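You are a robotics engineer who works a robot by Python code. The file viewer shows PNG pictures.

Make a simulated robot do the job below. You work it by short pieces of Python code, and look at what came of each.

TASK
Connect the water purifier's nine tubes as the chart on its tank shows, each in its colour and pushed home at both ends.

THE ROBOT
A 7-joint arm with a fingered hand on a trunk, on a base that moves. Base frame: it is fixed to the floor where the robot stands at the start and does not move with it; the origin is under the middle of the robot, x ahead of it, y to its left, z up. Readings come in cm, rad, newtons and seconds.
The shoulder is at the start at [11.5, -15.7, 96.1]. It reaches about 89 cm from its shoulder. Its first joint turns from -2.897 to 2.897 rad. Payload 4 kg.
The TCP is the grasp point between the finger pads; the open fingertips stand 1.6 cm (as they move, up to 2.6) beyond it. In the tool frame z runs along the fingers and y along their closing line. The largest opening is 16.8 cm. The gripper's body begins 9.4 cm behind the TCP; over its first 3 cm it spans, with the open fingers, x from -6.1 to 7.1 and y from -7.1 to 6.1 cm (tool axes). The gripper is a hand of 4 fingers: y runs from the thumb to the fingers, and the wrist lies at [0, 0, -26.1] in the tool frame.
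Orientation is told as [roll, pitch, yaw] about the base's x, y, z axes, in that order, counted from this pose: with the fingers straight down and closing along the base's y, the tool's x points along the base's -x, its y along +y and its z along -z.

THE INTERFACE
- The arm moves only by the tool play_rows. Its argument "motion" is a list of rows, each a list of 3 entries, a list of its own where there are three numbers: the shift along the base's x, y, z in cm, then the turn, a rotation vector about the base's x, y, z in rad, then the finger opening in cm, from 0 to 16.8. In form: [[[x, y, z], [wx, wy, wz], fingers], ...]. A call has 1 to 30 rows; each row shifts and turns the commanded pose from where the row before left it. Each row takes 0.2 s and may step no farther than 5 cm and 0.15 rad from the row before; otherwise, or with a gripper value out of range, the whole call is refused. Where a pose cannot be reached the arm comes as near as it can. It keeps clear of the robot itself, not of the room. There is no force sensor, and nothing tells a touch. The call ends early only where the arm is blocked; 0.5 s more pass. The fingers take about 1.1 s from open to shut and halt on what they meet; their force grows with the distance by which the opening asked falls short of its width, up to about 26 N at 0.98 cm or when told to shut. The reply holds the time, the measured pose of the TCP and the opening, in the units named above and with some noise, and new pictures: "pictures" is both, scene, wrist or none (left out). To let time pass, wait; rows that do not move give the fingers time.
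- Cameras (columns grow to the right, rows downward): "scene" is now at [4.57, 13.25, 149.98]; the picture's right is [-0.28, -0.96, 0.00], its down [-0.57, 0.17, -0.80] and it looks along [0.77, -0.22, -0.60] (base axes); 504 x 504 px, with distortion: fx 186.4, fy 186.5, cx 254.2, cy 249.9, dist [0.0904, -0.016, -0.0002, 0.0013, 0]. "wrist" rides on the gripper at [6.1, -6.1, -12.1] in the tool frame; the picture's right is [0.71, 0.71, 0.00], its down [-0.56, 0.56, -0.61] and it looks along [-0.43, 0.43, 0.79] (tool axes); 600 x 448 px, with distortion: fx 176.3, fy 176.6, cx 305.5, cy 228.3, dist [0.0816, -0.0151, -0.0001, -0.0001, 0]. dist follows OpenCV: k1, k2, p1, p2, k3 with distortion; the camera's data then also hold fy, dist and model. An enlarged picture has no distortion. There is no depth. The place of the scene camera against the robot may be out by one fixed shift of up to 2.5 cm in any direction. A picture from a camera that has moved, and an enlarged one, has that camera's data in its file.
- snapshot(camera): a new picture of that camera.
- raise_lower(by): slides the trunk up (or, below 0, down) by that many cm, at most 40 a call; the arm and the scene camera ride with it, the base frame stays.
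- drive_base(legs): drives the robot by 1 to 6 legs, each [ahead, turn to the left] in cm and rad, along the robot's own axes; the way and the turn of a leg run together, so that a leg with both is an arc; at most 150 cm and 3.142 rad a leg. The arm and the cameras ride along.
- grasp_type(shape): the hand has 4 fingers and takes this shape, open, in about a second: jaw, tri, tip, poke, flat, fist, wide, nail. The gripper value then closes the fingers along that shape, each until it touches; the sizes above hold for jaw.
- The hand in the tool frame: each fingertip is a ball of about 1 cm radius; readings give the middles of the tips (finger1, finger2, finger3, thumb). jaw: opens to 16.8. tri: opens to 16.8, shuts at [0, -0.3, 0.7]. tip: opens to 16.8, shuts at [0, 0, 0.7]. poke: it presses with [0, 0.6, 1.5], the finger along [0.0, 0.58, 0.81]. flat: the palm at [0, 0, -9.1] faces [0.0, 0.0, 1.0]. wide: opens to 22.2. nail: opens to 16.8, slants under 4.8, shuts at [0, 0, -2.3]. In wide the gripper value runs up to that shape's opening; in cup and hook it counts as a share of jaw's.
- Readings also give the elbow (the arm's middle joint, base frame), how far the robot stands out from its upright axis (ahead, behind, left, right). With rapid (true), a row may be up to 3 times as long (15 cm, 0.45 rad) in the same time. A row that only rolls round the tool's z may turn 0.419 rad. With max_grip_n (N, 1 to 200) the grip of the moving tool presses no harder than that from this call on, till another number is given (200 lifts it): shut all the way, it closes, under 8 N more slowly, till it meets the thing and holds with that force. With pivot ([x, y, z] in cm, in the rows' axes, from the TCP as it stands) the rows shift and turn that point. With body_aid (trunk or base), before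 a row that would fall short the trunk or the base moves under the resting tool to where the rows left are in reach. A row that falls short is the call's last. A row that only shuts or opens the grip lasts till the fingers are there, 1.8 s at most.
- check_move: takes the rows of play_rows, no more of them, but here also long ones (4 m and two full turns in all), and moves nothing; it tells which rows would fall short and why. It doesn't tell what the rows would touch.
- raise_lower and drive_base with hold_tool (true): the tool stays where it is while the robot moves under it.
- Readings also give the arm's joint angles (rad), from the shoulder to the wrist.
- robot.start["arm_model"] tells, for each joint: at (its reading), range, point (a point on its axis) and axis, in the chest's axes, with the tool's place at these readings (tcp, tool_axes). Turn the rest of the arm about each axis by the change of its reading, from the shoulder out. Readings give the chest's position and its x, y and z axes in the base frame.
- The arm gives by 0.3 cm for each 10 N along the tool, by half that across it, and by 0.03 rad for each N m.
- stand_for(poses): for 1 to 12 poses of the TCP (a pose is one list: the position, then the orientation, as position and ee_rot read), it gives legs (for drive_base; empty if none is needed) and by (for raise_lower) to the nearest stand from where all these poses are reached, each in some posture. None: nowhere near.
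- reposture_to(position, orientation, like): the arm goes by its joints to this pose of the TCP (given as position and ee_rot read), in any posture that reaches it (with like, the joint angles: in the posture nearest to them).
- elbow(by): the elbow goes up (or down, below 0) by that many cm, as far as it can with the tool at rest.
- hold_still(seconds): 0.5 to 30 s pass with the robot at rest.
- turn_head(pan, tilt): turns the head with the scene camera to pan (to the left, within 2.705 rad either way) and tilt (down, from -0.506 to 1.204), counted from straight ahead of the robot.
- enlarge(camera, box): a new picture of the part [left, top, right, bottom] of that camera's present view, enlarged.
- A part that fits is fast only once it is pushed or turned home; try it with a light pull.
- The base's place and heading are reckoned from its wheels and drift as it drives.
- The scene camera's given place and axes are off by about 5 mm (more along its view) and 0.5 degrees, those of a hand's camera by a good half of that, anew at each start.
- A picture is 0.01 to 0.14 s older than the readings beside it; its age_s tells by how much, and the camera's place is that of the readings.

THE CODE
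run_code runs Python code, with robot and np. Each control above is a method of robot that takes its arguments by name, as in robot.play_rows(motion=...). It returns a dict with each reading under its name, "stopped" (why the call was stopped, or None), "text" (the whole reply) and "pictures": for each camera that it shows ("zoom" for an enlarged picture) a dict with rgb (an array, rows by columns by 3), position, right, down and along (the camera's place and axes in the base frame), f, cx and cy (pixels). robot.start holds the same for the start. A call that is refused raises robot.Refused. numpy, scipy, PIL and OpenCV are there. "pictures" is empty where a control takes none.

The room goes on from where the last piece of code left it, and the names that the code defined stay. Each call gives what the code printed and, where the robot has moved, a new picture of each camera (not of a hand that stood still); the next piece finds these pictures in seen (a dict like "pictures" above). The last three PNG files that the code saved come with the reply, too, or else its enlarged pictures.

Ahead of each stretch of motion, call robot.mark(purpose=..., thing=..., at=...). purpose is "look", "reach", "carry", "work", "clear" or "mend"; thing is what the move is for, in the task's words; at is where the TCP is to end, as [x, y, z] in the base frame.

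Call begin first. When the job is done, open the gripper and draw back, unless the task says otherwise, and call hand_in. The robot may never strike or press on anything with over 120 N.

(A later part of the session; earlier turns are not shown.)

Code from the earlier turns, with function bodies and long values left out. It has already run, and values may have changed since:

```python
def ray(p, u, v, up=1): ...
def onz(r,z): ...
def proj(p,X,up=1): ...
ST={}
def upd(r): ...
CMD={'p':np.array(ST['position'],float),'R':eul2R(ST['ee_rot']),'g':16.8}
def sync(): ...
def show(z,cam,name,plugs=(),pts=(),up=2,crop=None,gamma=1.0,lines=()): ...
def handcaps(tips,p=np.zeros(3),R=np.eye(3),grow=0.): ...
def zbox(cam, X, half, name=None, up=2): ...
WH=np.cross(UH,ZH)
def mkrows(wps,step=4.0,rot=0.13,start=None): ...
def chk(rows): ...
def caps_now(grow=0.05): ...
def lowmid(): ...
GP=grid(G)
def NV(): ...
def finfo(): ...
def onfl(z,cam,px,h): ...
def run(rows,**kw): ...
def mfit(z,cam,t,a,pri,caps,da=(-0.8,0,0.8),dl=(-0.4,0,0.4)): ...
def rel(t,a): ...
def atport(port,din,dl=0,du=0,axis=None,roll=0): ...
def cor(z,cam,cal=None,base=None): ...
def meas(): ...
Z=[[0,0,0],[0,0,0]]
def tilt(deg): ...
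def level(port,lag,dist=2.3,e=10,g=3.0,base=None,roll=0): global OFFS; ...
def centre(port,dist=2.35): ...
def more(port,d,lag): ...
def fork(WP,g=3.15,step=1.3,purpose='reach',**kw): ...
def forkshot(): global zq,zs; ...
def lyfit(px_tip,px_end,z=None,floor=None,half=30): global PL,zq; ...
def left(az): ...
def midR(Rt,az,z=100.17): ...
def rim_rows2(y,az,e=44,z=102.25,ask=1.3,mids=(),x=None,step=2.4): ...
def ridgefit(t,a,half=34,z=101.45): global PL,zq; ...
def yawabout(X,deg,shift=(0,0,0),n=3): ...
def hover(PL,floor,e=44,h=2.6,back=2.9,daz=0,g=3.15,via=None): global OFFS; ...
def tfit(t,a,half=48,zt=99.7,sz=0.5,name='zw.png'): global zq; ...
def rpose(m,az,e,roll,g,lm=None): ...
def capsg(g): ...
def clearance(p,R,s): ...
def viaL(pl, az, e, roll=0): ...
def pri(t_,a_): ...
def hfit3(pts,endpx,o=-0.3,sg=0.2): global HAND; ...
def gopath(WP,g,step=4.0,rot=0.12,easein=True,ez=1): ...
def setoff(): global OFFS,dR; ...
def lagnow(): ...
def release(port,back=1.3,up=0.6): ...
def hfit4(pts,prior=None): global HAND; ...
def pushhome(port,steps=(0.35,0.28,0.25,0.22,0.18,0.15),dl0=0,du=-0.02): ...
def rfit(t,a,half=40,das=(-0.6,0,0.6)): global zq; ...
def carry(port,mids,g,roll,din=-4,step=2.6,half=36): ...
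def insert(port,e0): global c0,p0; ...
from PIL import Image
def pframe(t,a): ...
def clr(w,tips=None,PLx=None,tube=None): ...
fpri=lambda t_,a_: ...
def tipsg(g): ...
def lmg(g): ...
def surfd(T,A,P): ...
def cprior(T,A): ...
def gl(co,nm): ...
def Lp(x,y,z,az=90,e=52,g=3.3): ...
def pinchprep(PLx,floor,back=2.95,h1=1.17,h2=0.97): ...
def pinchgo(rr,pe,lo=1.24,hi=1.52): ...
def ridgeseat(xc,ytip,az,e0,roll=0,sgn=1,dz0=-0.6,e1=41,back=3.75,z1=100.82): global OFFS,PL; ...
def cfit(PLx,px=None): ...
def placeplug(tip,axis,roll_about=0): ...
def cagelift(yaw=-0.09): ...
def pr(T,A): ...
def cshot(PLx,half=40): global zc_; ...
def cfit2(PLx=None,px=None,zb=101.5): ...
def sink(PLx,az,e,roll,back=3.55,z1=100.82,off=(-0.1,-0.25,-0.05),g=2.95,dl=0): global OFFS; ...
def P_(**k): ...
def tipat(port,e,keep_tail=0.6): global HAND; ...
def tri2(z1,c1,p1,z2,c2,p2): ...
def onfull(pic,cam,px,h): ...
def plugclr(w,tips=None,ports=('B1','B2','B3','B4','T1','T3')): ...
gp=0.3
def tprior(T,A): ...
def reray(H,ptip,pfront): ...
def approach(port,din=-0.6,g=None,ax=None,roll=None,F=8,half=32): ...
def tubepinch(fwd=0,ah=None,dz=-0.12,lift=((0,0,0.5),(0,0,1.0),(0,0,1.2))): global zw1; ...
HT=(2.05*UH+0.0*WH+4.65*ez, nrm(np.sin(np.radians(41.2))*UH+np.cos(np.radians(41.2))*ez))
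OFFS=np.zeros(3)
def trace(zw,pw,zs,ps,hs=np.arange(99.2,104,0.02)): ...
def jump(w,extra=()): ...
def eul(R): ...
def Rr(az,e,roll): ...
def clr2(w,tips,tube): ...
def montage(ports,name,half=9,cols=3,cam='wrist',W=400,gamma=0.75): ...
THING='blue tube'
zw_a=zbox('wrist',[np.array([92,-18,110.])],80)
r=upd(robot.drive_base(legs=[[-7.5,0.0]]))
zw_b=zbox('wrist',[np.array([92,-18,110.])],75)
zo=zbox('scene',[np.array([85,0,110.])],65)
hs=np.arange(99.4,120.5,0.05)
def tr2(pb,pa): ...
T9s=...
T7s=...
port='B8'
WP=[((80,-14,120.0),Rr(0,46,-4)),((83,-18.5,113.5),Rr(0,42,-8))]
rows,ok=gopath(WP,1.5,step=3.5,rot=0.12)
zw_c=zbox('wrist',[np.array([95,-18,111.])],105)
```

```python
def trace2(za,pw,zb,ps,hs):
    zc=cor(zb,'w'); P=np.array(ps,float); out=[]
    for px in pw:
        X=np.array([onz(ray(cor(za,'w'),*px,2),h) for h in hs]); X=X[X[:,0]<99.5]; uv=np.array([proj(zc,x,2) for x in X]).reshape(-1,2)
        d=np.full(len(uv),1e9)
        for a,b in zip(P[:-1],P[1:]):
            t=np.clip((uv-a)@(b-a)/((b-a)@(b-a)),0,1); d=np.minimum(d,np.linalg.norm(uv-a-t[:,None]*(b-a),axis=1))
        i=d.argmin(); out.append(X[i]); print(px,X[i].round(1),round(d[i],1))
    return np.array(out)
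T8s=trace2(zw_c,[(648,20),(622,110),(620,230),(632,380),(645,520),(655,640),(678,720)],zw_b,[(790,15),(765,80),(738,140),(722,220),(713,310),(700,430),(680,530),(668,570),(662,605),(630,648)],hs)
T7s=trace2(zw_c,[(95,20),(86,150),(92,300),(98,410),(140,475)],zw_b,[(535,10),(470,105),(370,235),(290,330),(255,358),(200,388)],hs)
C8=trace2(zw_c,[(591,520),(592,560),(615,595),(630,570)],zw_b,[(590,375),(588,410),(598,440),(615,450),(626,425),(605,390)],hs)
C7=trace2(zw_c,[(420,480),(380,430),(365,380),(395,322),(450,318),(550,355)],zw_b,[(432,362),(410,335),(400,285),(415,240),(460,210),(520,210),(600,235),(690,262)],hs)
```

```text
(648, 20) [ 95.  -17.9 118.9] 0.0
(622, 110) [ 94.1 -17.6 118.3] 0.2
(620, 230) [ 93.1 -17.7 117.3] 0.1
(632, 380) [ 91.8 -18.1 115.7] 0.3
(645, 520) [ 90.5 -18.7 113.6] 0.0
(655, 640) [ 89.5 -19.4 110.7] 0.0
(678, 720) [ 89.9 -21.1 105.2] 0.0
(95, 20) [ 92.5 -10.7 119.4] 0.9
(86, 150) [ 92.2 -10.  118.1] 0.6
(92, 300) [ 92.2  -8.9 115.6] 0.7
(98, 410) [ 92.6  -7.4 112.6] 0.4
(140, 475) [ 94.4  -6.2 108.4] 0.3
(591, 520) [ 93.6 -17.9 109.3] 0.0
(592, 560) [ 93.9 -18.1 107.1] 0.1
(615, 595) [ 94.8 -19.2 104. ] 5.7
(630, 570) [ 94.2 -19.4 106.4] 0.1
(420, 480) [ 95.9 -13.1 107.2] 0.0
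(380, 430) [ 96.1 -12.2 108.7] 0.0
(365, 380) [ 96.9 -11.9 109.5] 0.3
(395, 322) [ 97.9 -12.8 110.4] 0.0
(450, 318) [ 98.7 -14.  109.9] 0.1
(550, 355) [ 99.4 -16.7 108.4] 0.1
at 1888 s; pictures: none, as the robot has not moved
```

```python
S8=np.array([[96,-18.3,119.16],[95,-17.9,118.9],[93.1,-17.7,117.3],[91.8,-18.1,115.7],[90.5,-18.7,113.6],[89.5,-19.4,110.7],[89.8,-21.1,105.2],[88.5,-21,102.3],[86,-18,101],[89.8,-15.3,100.8],[93.1,-11.8,102.5],[96.1,-8.7,105.5]])
S9=np.array([[95.9,-13.2,106.5],[96.1,-12.2,108.7],[96.9,-11.9,109.5],[97.9,-12.8,110.4],[98.9,-15,109.5],[98.8,-18,108.7],[98.4,-20.9,107.9],[95,-23.4,109.6],[93.2,-26.4,108.2],[92.6,-26.6,113.2],[91.6,-25.2,117.9],[93.5,-24,118.8],[95.9,-23.3,119.1]])
S7=np.array([[96.1,-13.3,119.1],[92.5,-10.7,119.2],[92.2,-8.9,115.6],[92.6,-7.4,112.6],[94.4,-6.2,108.4]])
def dens(S): return np.concatenate([np.linspace(S[i],S[i+1],8) for i in range(len(S)-1)])
QS=[dens(S) for S in (S8,S9,S7)]
def tipsg(g): s=g/2+1; return [[s,0,0.68],[0,s,0.68],[-s,0,0.68],[0,-s,0.68]]
def cl3(w):
    C=handcaps(tipsg(w[2]),w[0]+OFFS,w[1],0.0); P=[];R_=[]
    for j,c in enumerate(C[:16]):
        for s in np.linspace(0,1,6): P.append(c[0]+s*(c[1]-c[0])); R_.append(0.95 if j%4==0 and s<0.3 else c[2])
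    P=np.array(P);R_=np.array(R_); o=[(np.linalg.norm(P[:,None]-Q[None],axis=2)-R_[:,None]-0.3).min() for Q in QS]
    L=(QS[0]-w[0])@w[1]; near=np.hypot(L[:,0],L[:,1])<6.5; o.append((L[near,2]+9.1-0.3).min() if near.any() else 9)
    return np.array(o)
M=GP['B8']+NV()*(1.19-5.05)+[0,0,0.25]; print(M)
res=[]
for e_ in (34,42):
  for ro in (0,-6,-12):
    fin=cl3(rpose(M,0,e_,ro,0.6)); hov=cl3(rpose(M+[-0.5,0,1.5],0,e_,ro,2.1))
    for g in (3.5,4.5):
      for z in (107.2,108.2,109.2):
        for y in (-19.2,-19.6,-20.0):
            o=np.min([cl3(rpose((x,y if x<91 else y+(M[1]-y)*(x-91)/3.5,z),0,e_,ro,g if x<92 else 2.8)) for x in (86,87.5,88.7,89.7,91,92.3,93.5)],0); res.append((min(o.min(),fin.min(),hov.min())+0.2*o.min(),e_,ro,g,z,y,o.round(1),hov.round(1),fin.round(1)))
res.sort(key=lambda r:-r[0])
for r in res[:6]: print(r)
```

```text
[ 94.94 -18.18 106.41]
(np.float64(0.13648297644944538), 42, -12, 4.5, 109.2, -19.6, array([0.7, 1. , 1.6, 3.9]), array([0.5, 1.3, 1.8, 2.4]), array([-0. ,  1.3,  2.7,  1. ]))
(np.float64(0.12277823761627715), 42, -6, 4.5, 108.2, -19.6, array([0.5, 0.6, 2.4, 3.2]), array([0.5, 1.3, 2.3, 2.3]), array([0. , 1.2, 3.2, 0.9]))
(np.float64(0.11982113209186984), 42, -12, 4.5, 109.2, -20.0, array([0.8, 0.7, 1.7, 3.9]), array([0.5, 1.3, 1.8, 2.4]), array([-0. ,  1.3,  2.7,  1. ]))
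(np.float64(0.11669141322594445), 42, -12, 4.5, 108.2, -20.0, array([0.6, 0.9, 2.1, 3.2]), array([0.5, 1.3, 1.8, 2.4]), array([-0. ,  1.3,  2.7,  1. ]))
(np.float64(0.1151979185143186), 42, -6, 3.5, 109.2, -19.6, array([0.4, 0.5, 1.5, 3.9]), array([0.5, 1.3, 2.3, 2.3]), array([0. , 1.2, 3.2, 0.9]))
(np.float64(0.10836775423252197), 42, -6, 4.5, 107.2, -20.0, array([0.4, 0.6, 3.1, 2.5]), array([0.5, 1.3, 2.3, 2.3]), array([0. , 1.2, 3.2, 0.9]))
at 1888 s; pictures: none, as the robot has not moved
```

```python
WP=[rpose((84.5,-19.4,110.2),0,42,-9,4.5)[:2],rpose((86.6,-19.7,108.8),0,42,-9,4.5)[:2]]
rows,ok=gopath(WP,4.5,step=2.0,rot=0.1)
if ok: run(rows); finfo(); print(lowmid())
zw1=zbox('wrist',[lowmid()+[3,0,2]],85); show(zw1,'w','zw.png',gamma=0.75,pts=[GP['B8'],GP['B6']],lines=[S8[:8]])
```

```text
6 rows: every row is in reach
t 1890.1 stop None cmd [ 87.52 -19.27 110.98] read-cmd [-0.23 -0.15  0.21] g 4.54 q [-0.72  1.48  0.58  1.19 -0.53  0.56  2.02]
   err [-0.25 -0.1   0.2 ] [ 0.  0. -0.]
g 4.54 tips(u,w,z): cam side [ 2.28 -2.29  0.68] [2.18 2.27 0.62] far side [-2.26 -2.26  0.73] [-2.28  2.28  0.72] z world [112.76 109.4  108.68 112.02]
[ 86.28 -19.7  109.04]
at 1890 s; pictures: scene, wrist, zw.png
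```

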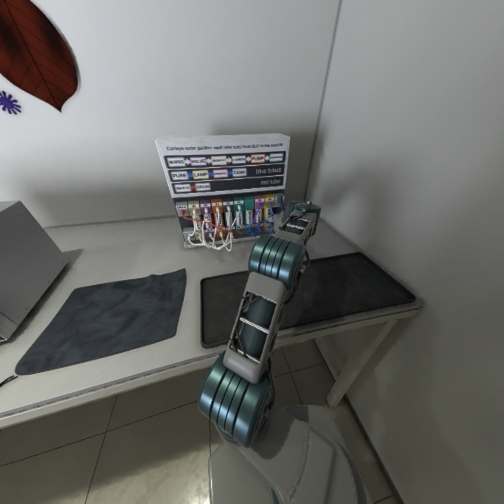

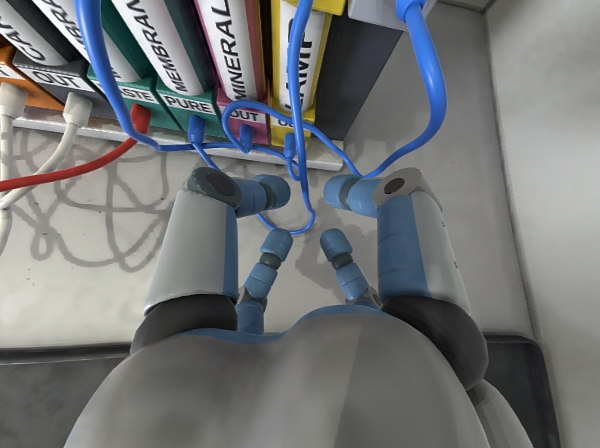

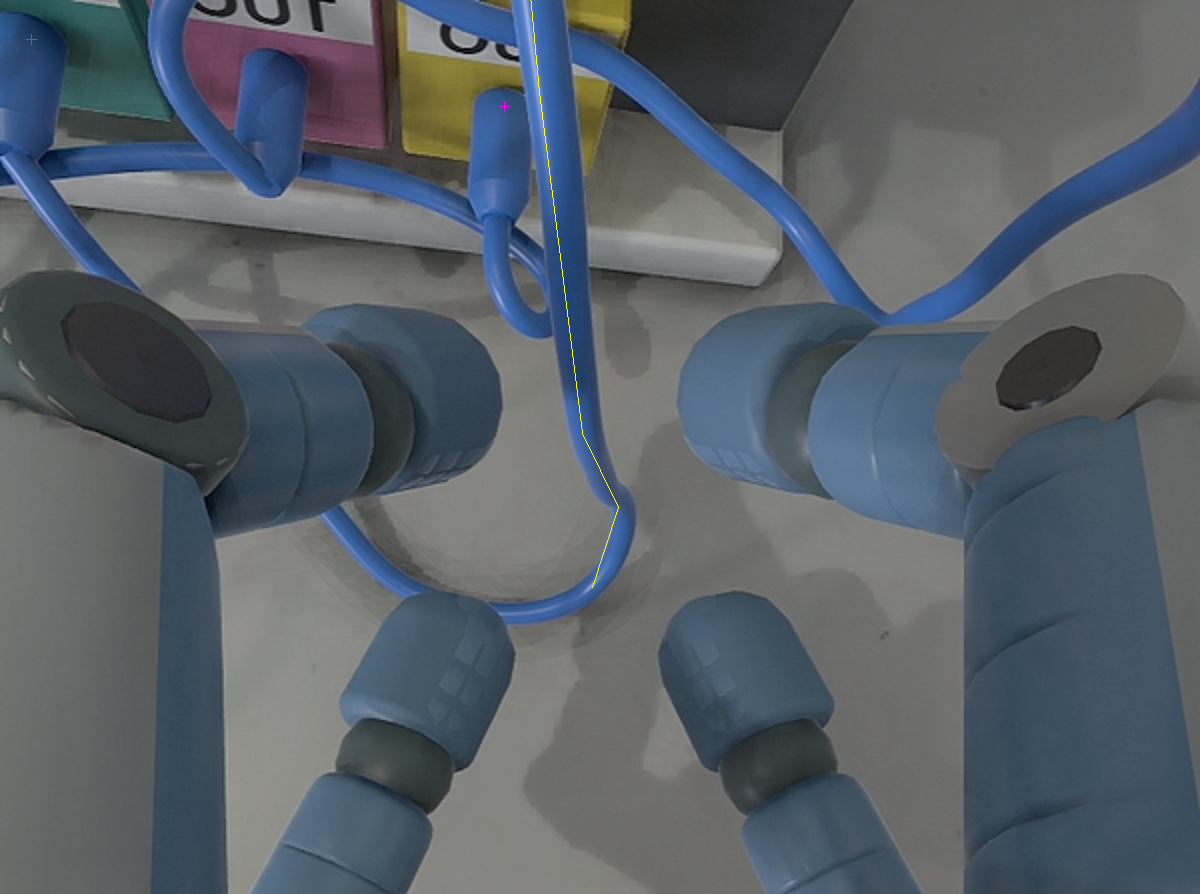

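```python
OFFS=np.array([-0.15,0,0.15])
WPs=[rpose((88.7,-19.65,108.8),0,42,-9,4.5),rpose((91,-19.55,108.7),0,42,-9,4.5),rpose((92.6,-19.0,108.5),0,42,-8,3.6),rpose((93.8,-18.45,108.2),0,42,-7,2.6),rpose(M+[-0.5,0,1.5],0,42,-6,2.1)]
rows=mkrows(WPs,step=1.3,rot=0.1); print([r_[2] for r_ in rows])
if 'every row' in chk(rows)['text']:
    robot.mark(purpose='reach',thing=THING,at=WPs[-1][0].tolist()); run(rows,max_grip_n=8); finfo(); print(lowmid())
try:
    zw1=zbox('wrist',[GP['B8']-NV()*2.5],45)
    t,a=mfit(zw1,'w',GP['B8']+NV()*1.19,NV(),lambda t_,a_:np.r_[(t_[2]-106.16)/0.05,(a_-NV())/0.01],caps_now(0.05)); PL=(t,a); print(t-GP['B8'],rel(t,a))
except Exception as ex:
    print('fit failed',ex); PL=(GP['B8']+NV()*1.19,NV())
show(zw1,'w','zw.png',[PL],gamma=0.65,pts=[GP['B8']])
```

```text
[4.5, 4.5, 4.5, 4.5, 3.6, 3.6, 2.6, 2.1]
8 rows: every row is in reach
t 1892.1 stop None cmd [ 95.06 -18.02 109.28] read-cmd [-0.29  0.08  0.21] g 2.59 q [-0.55  1.17  0.73  0.99 -0.46  0.59  2.12]
   err [-0.32  0.08  0.21] [-0.01 -0.    0.  ]
g 2.59 tips(u,w,z): cam side [ 1.25 -1.32  0.52] [1.36 1.39 0.56] far side [-1.31 -1.34  0.49] [-1.34  1.34  0.51] z world [110.22 108.35 108.02 109.98]
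[ 94.23 -18.08 108.18]
fit tip [100.03 -18.36 106.16] az,el [-2.4  0.4] n [35] med 0.49 sd [0.02 0.01 0.04] [0.25 0.55] {}
score 30.0
[ 1.23 -0.04  0.01] [5.8  0.03 2.06]
at 1892 s; pictures: scene, wrist, zw.png
```

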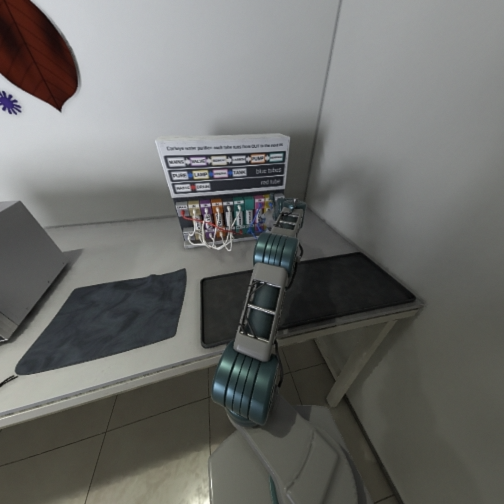

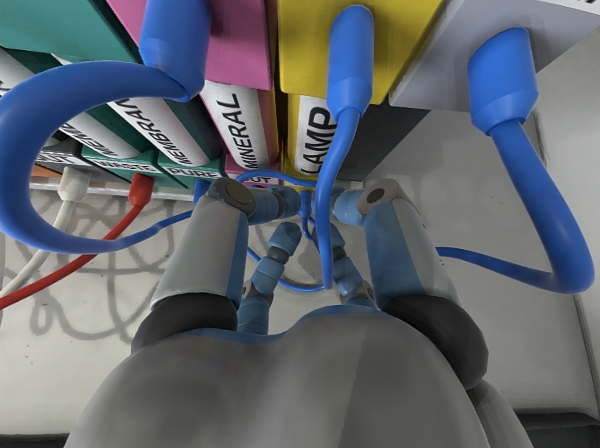

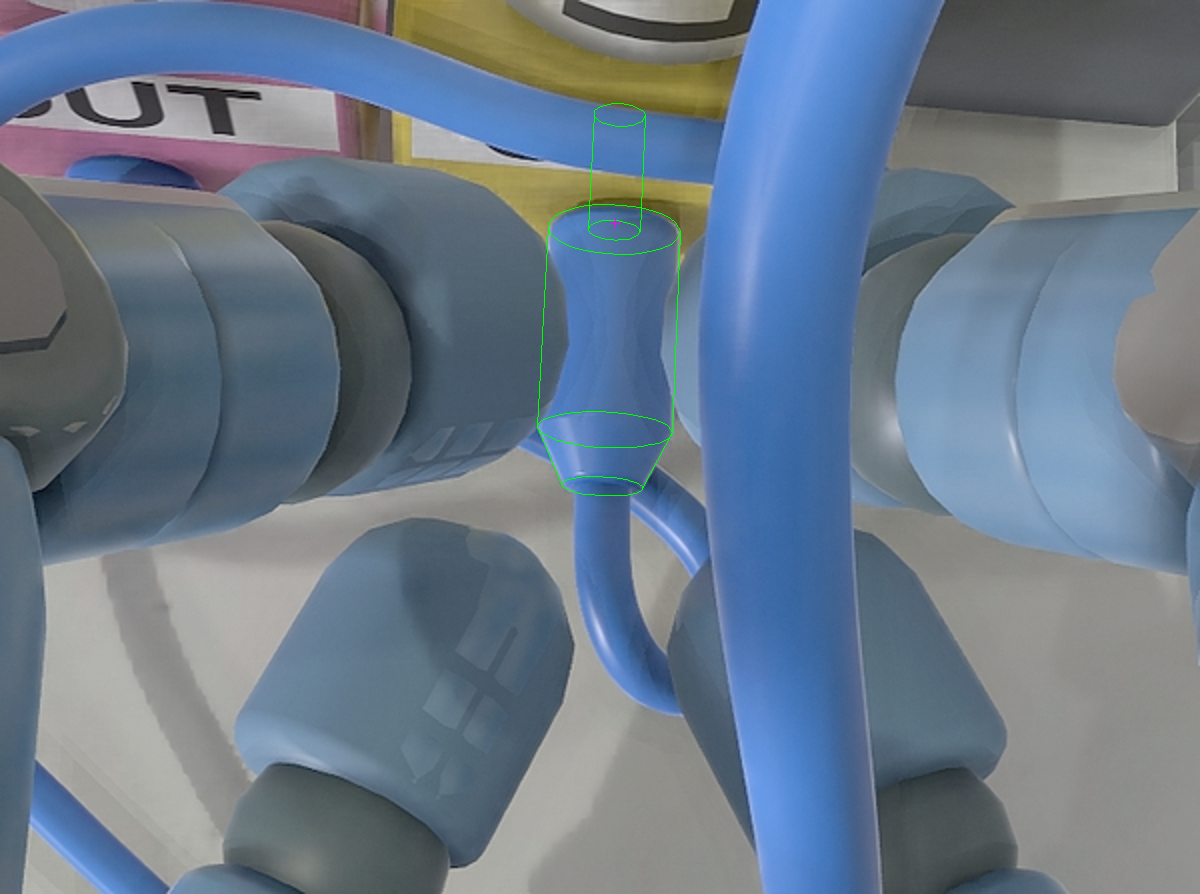

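```python
t,a=PL; m=t-NV()*5.08+[0,0,-0.08]; d=m-lowmid(); print(d)
robot.mark(purpose='reach',thing=THING,at=(CMD['p']+d).tolist())
run([[[d[0]*0.4,d[1]*0.6,d[2]*0.35],[0,0,0],2.1],[[d[0]*0.35,d[1]*0.4,d[2]*0.4],[0,0,0],2.1],[[d[0]*0.25,0,d[2]*0.25],[0,0,0],2.1]],max_grip_n=8); finfo(); print(rel(t,a))
rl=rel(t,a)
zw0=zbox('wrist',[GP['B8']-NV()*2.5],42); show(zw0,'w','zw0.png',[PL],gamma=0.65)
if abs(rl[1])<0.3 and abs(rl[2])<0.35 and 4.7<rl[0]<5.45:
    run([[[0,-0.5*rl[1],-0.5*max(rl[2],0)],[0,0,0],gp],Z+[gp]],max_grip_n=8); finfo(); print(rel(t,a))
zw1=zbox('wrist',[GP['B8']-NV()*1.5],36); show(zw1,'w','zw.png',gamma=0.65)
```

```text
[ 0.73 -0.09 -2.1 ]
t 1893.2 stop None cmd [ 95.79 -18.11 107.18] read-cmd [-0.24  0.03  0.09] g 2.01 q [-0.57  1.19  0.79  0.96 -0.45  0.56  2.11]
   err [-0.24  0.03  0.09] [-0. -0.  0.]
g 2.01 tips(u,w,z): cam side [ 1.41 -1.37  0.74] [1.41 1.41 0.73] far side [-1.39 -1.39  0.76] [-1.37  1.41  0.66] z world [107.98 105.89 105.67 107.68]
[ 4.89 -0.07 -0.35]
t 1894.5 stop None cmd [ 95.79 -18.07 107.18] read-cmd [-0.45 -0.07  0.16] g 0.0 q [-0.57  1.19  0.79  0.96 -0.45  0.57  2.11]
   err [-0.35 -0.01  0.01] [-0.  0.  0.]
g 0.0 tips(u,w,z): cam side [ 0.73 -0.73  0.94] [0.63 0.63 0.84] far side [-0.93 -0.98  0.92] [-1.06  1.05  0.79] z world [107.18 105.99 105.76 107.02]
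[ 4.63 -0.02 -0.25]
at 1895 s; pictures: scene, wrist, zw0.png, zw.png
```

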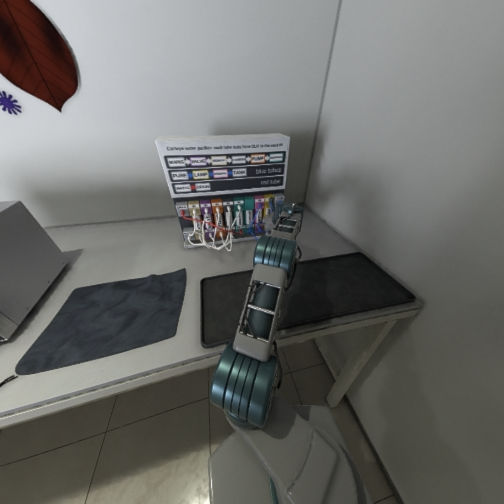

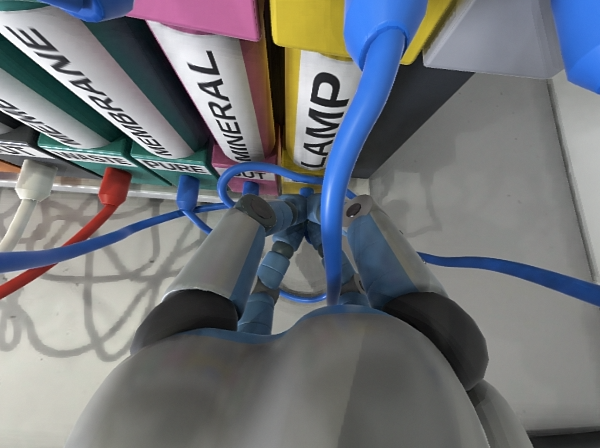

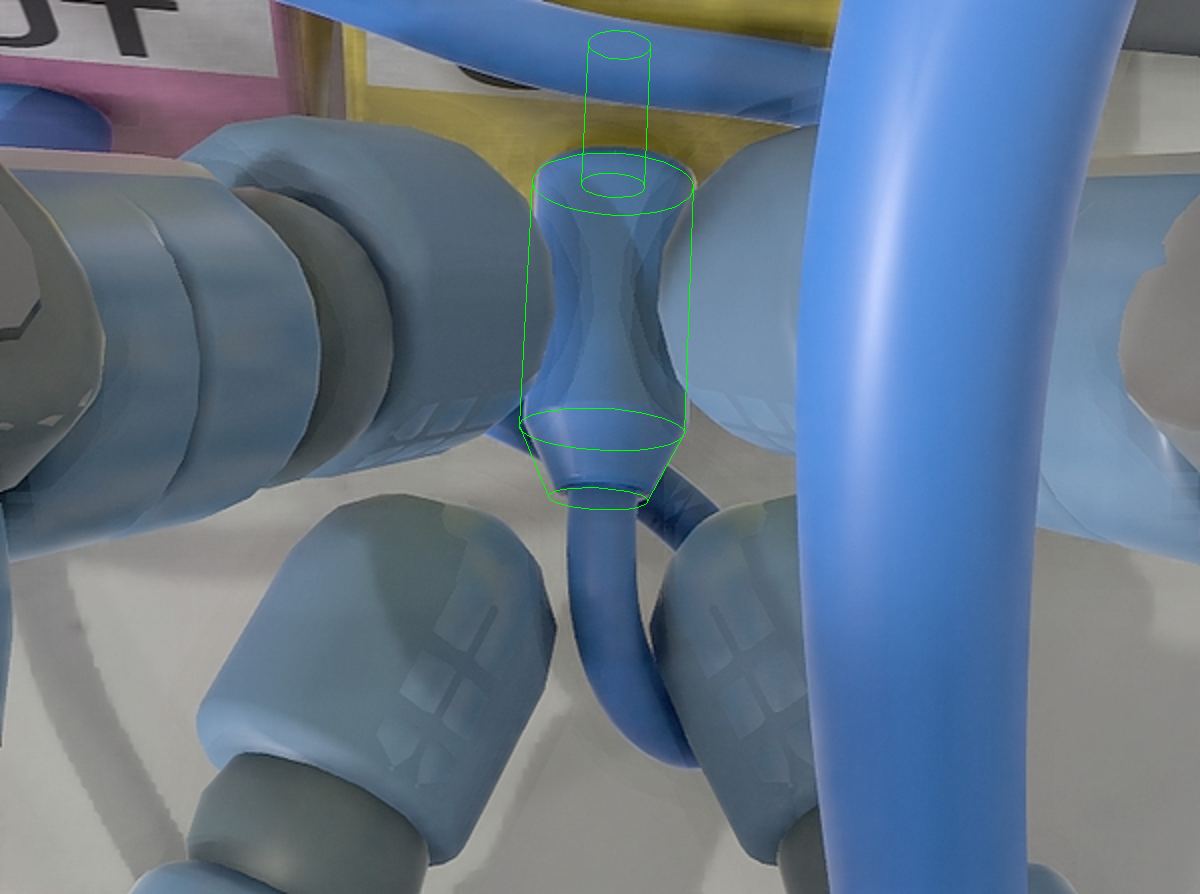

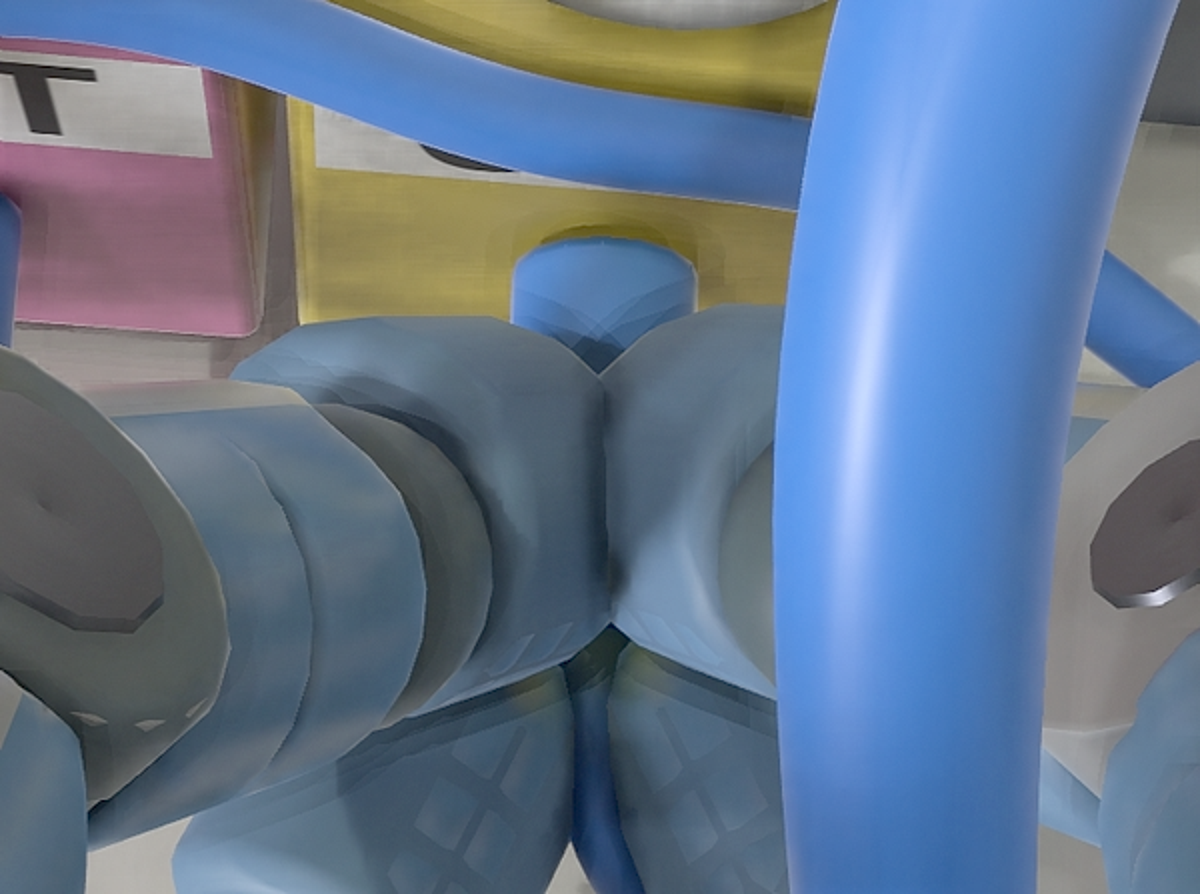

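```python
p0=meas()[0].copy(); c0=CMD['p'].copy()
robot.mark(purpose='work',thing=THING,at=(CMD['p']+NV()*0.5).tolist())
for d in (0.25,0.22,0.2,0.18,0.15,0.15,0.12):
    run([[(NV()*d+[0,0,-0.01]).tolist(),[0,0,0],gp]],max_grip_n=8,quiet=True); f=np.array(ST['fingertips']); wl=(abs(f[1]@WH)+abs(f[2]@WH))/2
    print('cmd %.2f adv %.2f lag %.2f wl %.2f'%((CMD['p']-c0)@NV(),(meas()[0]-p0)@NV(),lagnow(),wl),ST['stopped'] if 'stopped' in ST else '')
    if lagnow()>0.58 or wl<0.85: break
finfo()
zw1=zbox('wrist',[GP['B8']-NV()*1.5],36); show(zw1,'w','zw.png',gamma=0.65)
```

```text
cmd 0.25 adv 0.17 lag 0.08 wl 1.01 
cmd 0.47 adv 0.16 lag 0.31 wl 1.01 
cmd 0.67 adv 0.20 lag 0.47 wl 1.01 
cmd 0.85 adv 0.20 lag 0.65 wl 1.01 
g 0.0 tips(u,w,z): cam side [ 0.73 -0.73  0.94] [0.63 0.63 0.84] far side [-0.93 -0.98  0.92] [-1.06  1.05  0.79] z world [107.32 106.14 105.92 107.18]
at 1896 s; pictures: scene, wrist, zw.png
```

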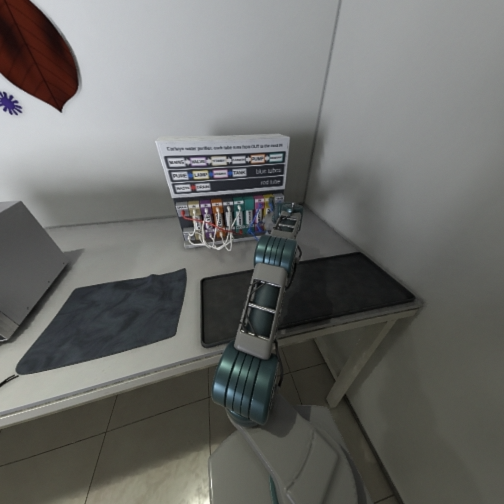

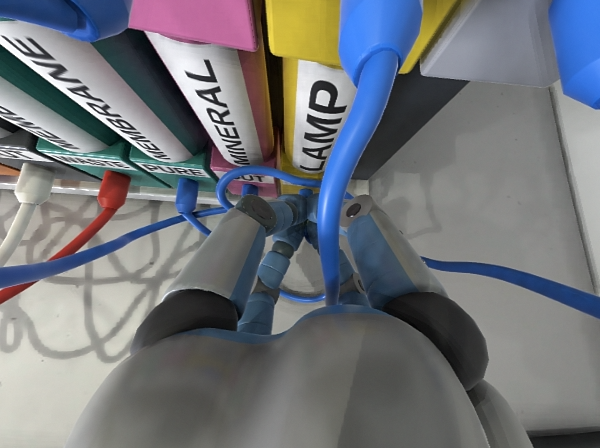

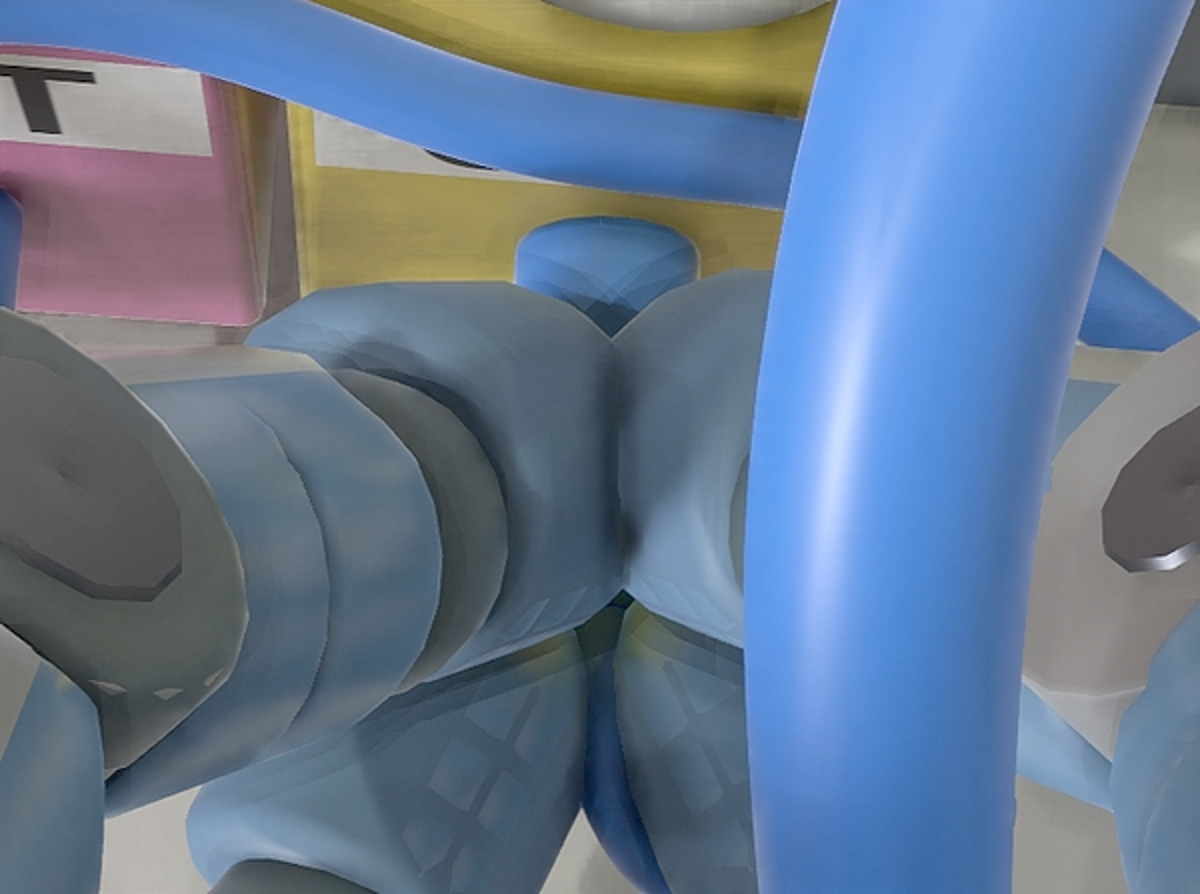

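```python
robot.mark(purpose='clear',thing=THING,at=rpose((85.5,-19.7,109.3),0,42,-9,4.5)[0].tolist())
run([[(-NV()*0.4).tolist(),[0,0,0],gp],[[0,0,0],[0,0,0],2.6],[(-NV()*0.3+[0,0,0.5]).tolist(),[0,0,0],2.6]],max_grip_n=8,quiet=True)
WPs=[rpose(M+[-0.7,0,1.3],0,42,-6,2.8),rpose((93.6,-18.5,108.2),0,42,-7,3.2),rpose((92.5,-19.0,108.5),0,42,-8,4.0),rpose((91,-19.55,108.7),0,42,-9,4.5),rpose((88.7,-19.65,108.8),0,42,-9,4.5),rpose((85.5,-19.7,109.3),0,42,-9,4.5)]
rows=mkrows(WPs,step=1.4,rot=0.1); print([r_[2] for r_ in rows])
run(rows,max_grip_n=8); finfo(); print(lowmid())
zw1=zbox('wrist',[GP['B6']-NV()*2,GP['B8']-NV()*2],30); show(zw1,'w','zw.png',gamma=0.7)
```

```text
[2.8, 2.8, 3.2, 4.0, 4.5, 4.5, 4.5, 4.5, 4.5, 4.5, 4.5]
t 1900.7 stop None cmd [ 86.68 -19.36 111.29] read-cmd [-0.28 -0.05  0.16] g 4.53 q [-0.79  1.57  0.6   1.17 -0.55  0.55  2.02]
   err [-0.21  0.14  0.06] [ 0.01 -0.    0.  ]
g 4.53 tips(u,w,z): cam side [ 2.24 -2.21  0.58] [2.22 2.26 0.73] far side [-2.26 -2.2   0.75] [-2.23  2.31  0.67] z world [112.95 109.52 108.92 112.17]
[ 85.51 -19.49 109.22]
at 1901 s; pictures: scene, wrist, zw.png
```

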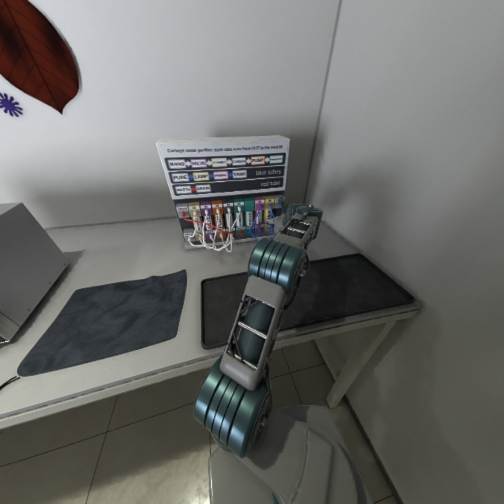

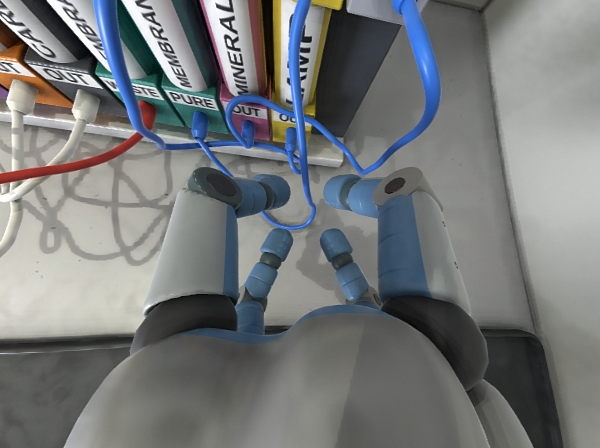

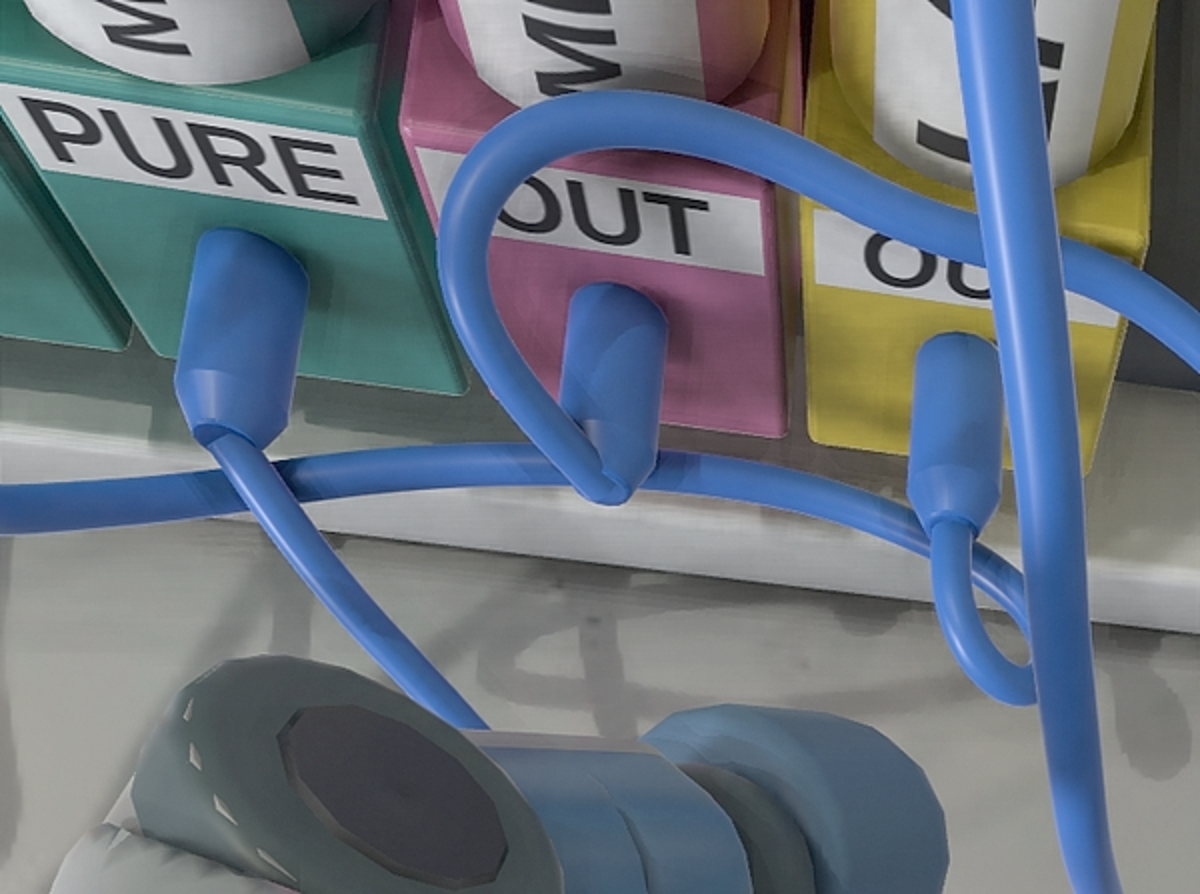

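```python
OFFS=np.zeros(3)
WP=[((80,-20.5,114.0),Rr(0,42,-5)),((73,-24,120.0),Rr(4,40,0))]
rows,ok=gopath(WP,4.5,step=3.5,rot=0.1)
n=len(rows)
for i,r_ in enumerate(rows): r_[2]=float(4.5+(16.8-4.5)*np.clip((i-2)/(n-4),0,1))
if ok:
    robot.mark(purpose='clear',thing=THING,at=list(WP[-1][0])); run(rows+[Z+[16.8]]); print(ST['gripper_width'])
zs1=zbox('scene',[np.array([98,-1,121.])],62); show(zs1,'s','zs.png',gamma=0.75)
zs2=zbox('scene',[np.array([96,10,110.5])],33); show(zs2,'s','zs2.png',gamma=0.75)
zw1=zbox('wrist',[GP['B0']-NV()*2,GP['B4']-NV()*2,GP['T0']-NV()*2,GP['T4']],14); show(zw1,'w','zw.png',gamma=0.7)
```

```text
8 rows: every row is in reach
t 1903.3 stop None cmd [ 73. -24. 120.] read-cmd [-0.34 -0.05  0.2 ] g 16.75 q [-0.41  1.69  0.38  1.22 -1.32  0.69  2.32]
   err [-0.23  0.06  0.16] [ 0. -0.  0.]
16.75
at 1903 s; pictures: scene, wrist, zs.png, zs2.png, zw.png
```

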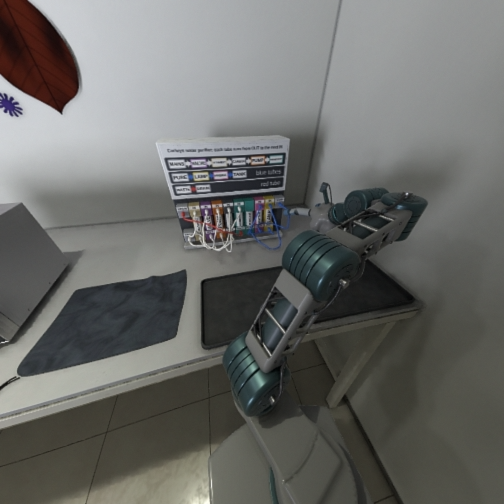

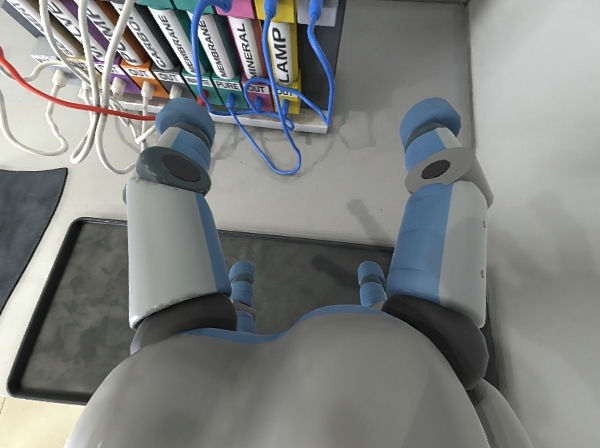

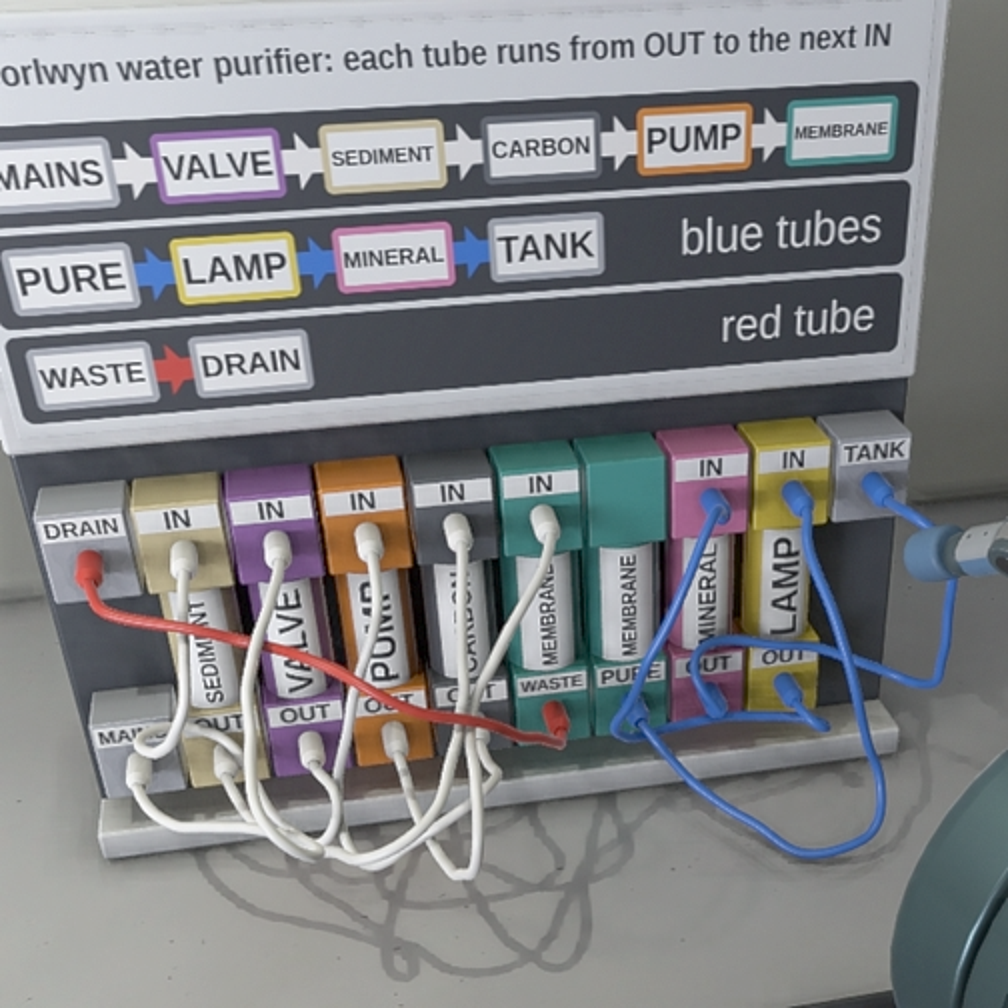

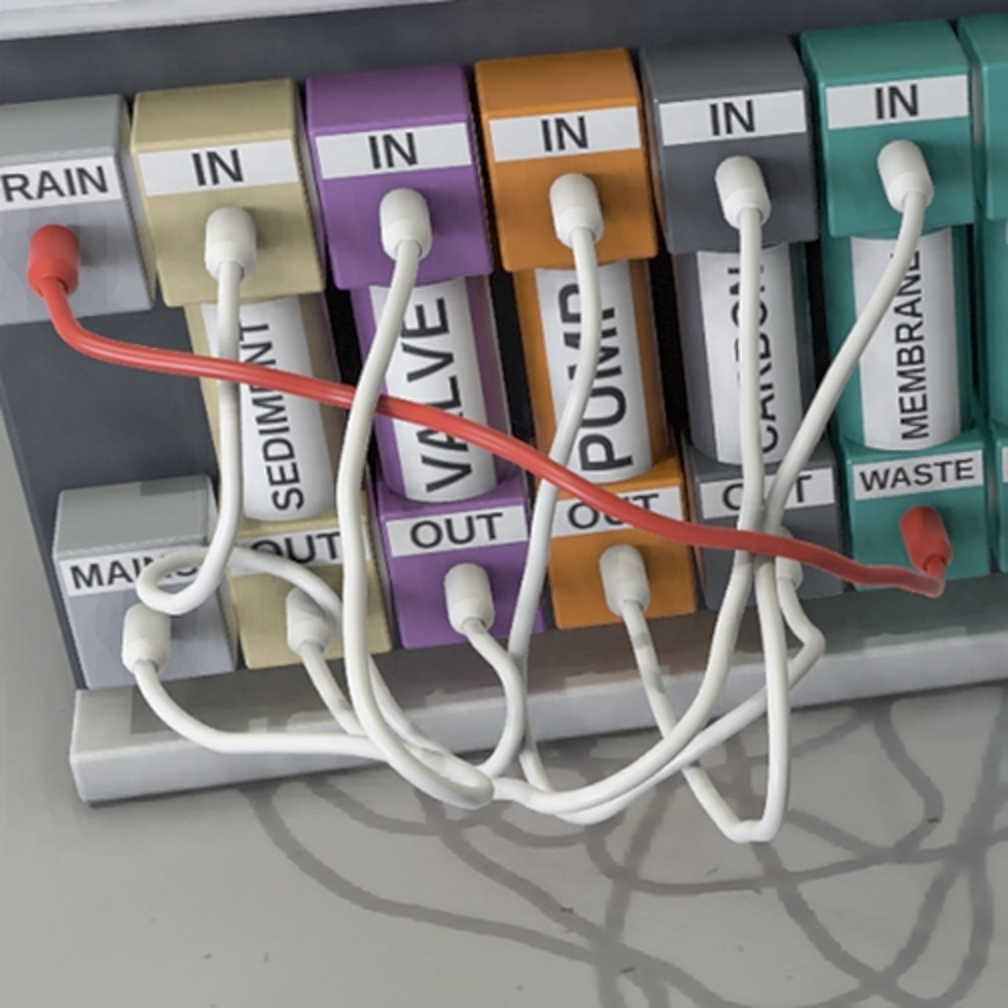

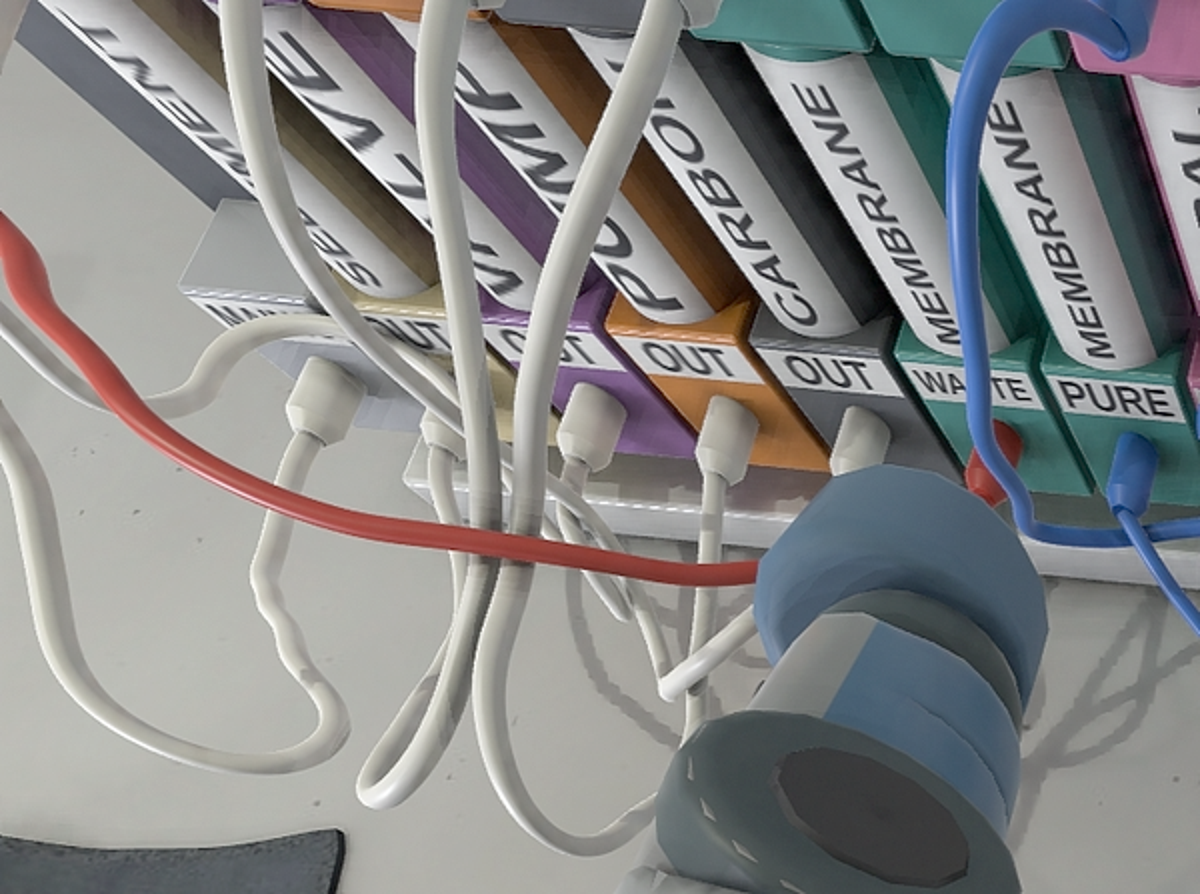

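```python
z=zbox('scene',[GP['B0']-NV(),GP['B2']-NV()],7); show(z,'s','zs.png',gamma=0.75,plugs=[(GP[p_]+NV()*1.31,NV()) for p_ in ('B0','B1','B2')])
z=zbox('wrist',[GP['B0']-NV(),GP['B4']-NV()],10); show(z,'w','zw.png',gamma=0.75,plugs=[(GP[p_]+NV()*1.31,NV()) for p_ in ('B0','B1','B2','B3','B4')])
a_=Image.fromarray(robot.snapshot(camera='scene')['pictures']['scene']['rgb']).crop((0,180,252,432)).resize((756,756),Image.BICUBIC); a_.save('cl.png')
z=zbox('scene',[np.array([80,28,99.2])],25); print(onfl(z,'s',[(0,0)],99.2) if 0 else '')
print(onfull(robot.snapshot(camera='scene')['pictures']['scene'],'s',[(186,270),(177,352),(18,372),(77,289)],99.2).round(1))
```

```text
[[85.  24.5 99.2]
 [49.8 26.1 99.2]
 [57.  64.2 99.2]
 [85.5 63.1 99.2]]
at 1903 s; pictures: zs.png, zw.png, cl.png
```

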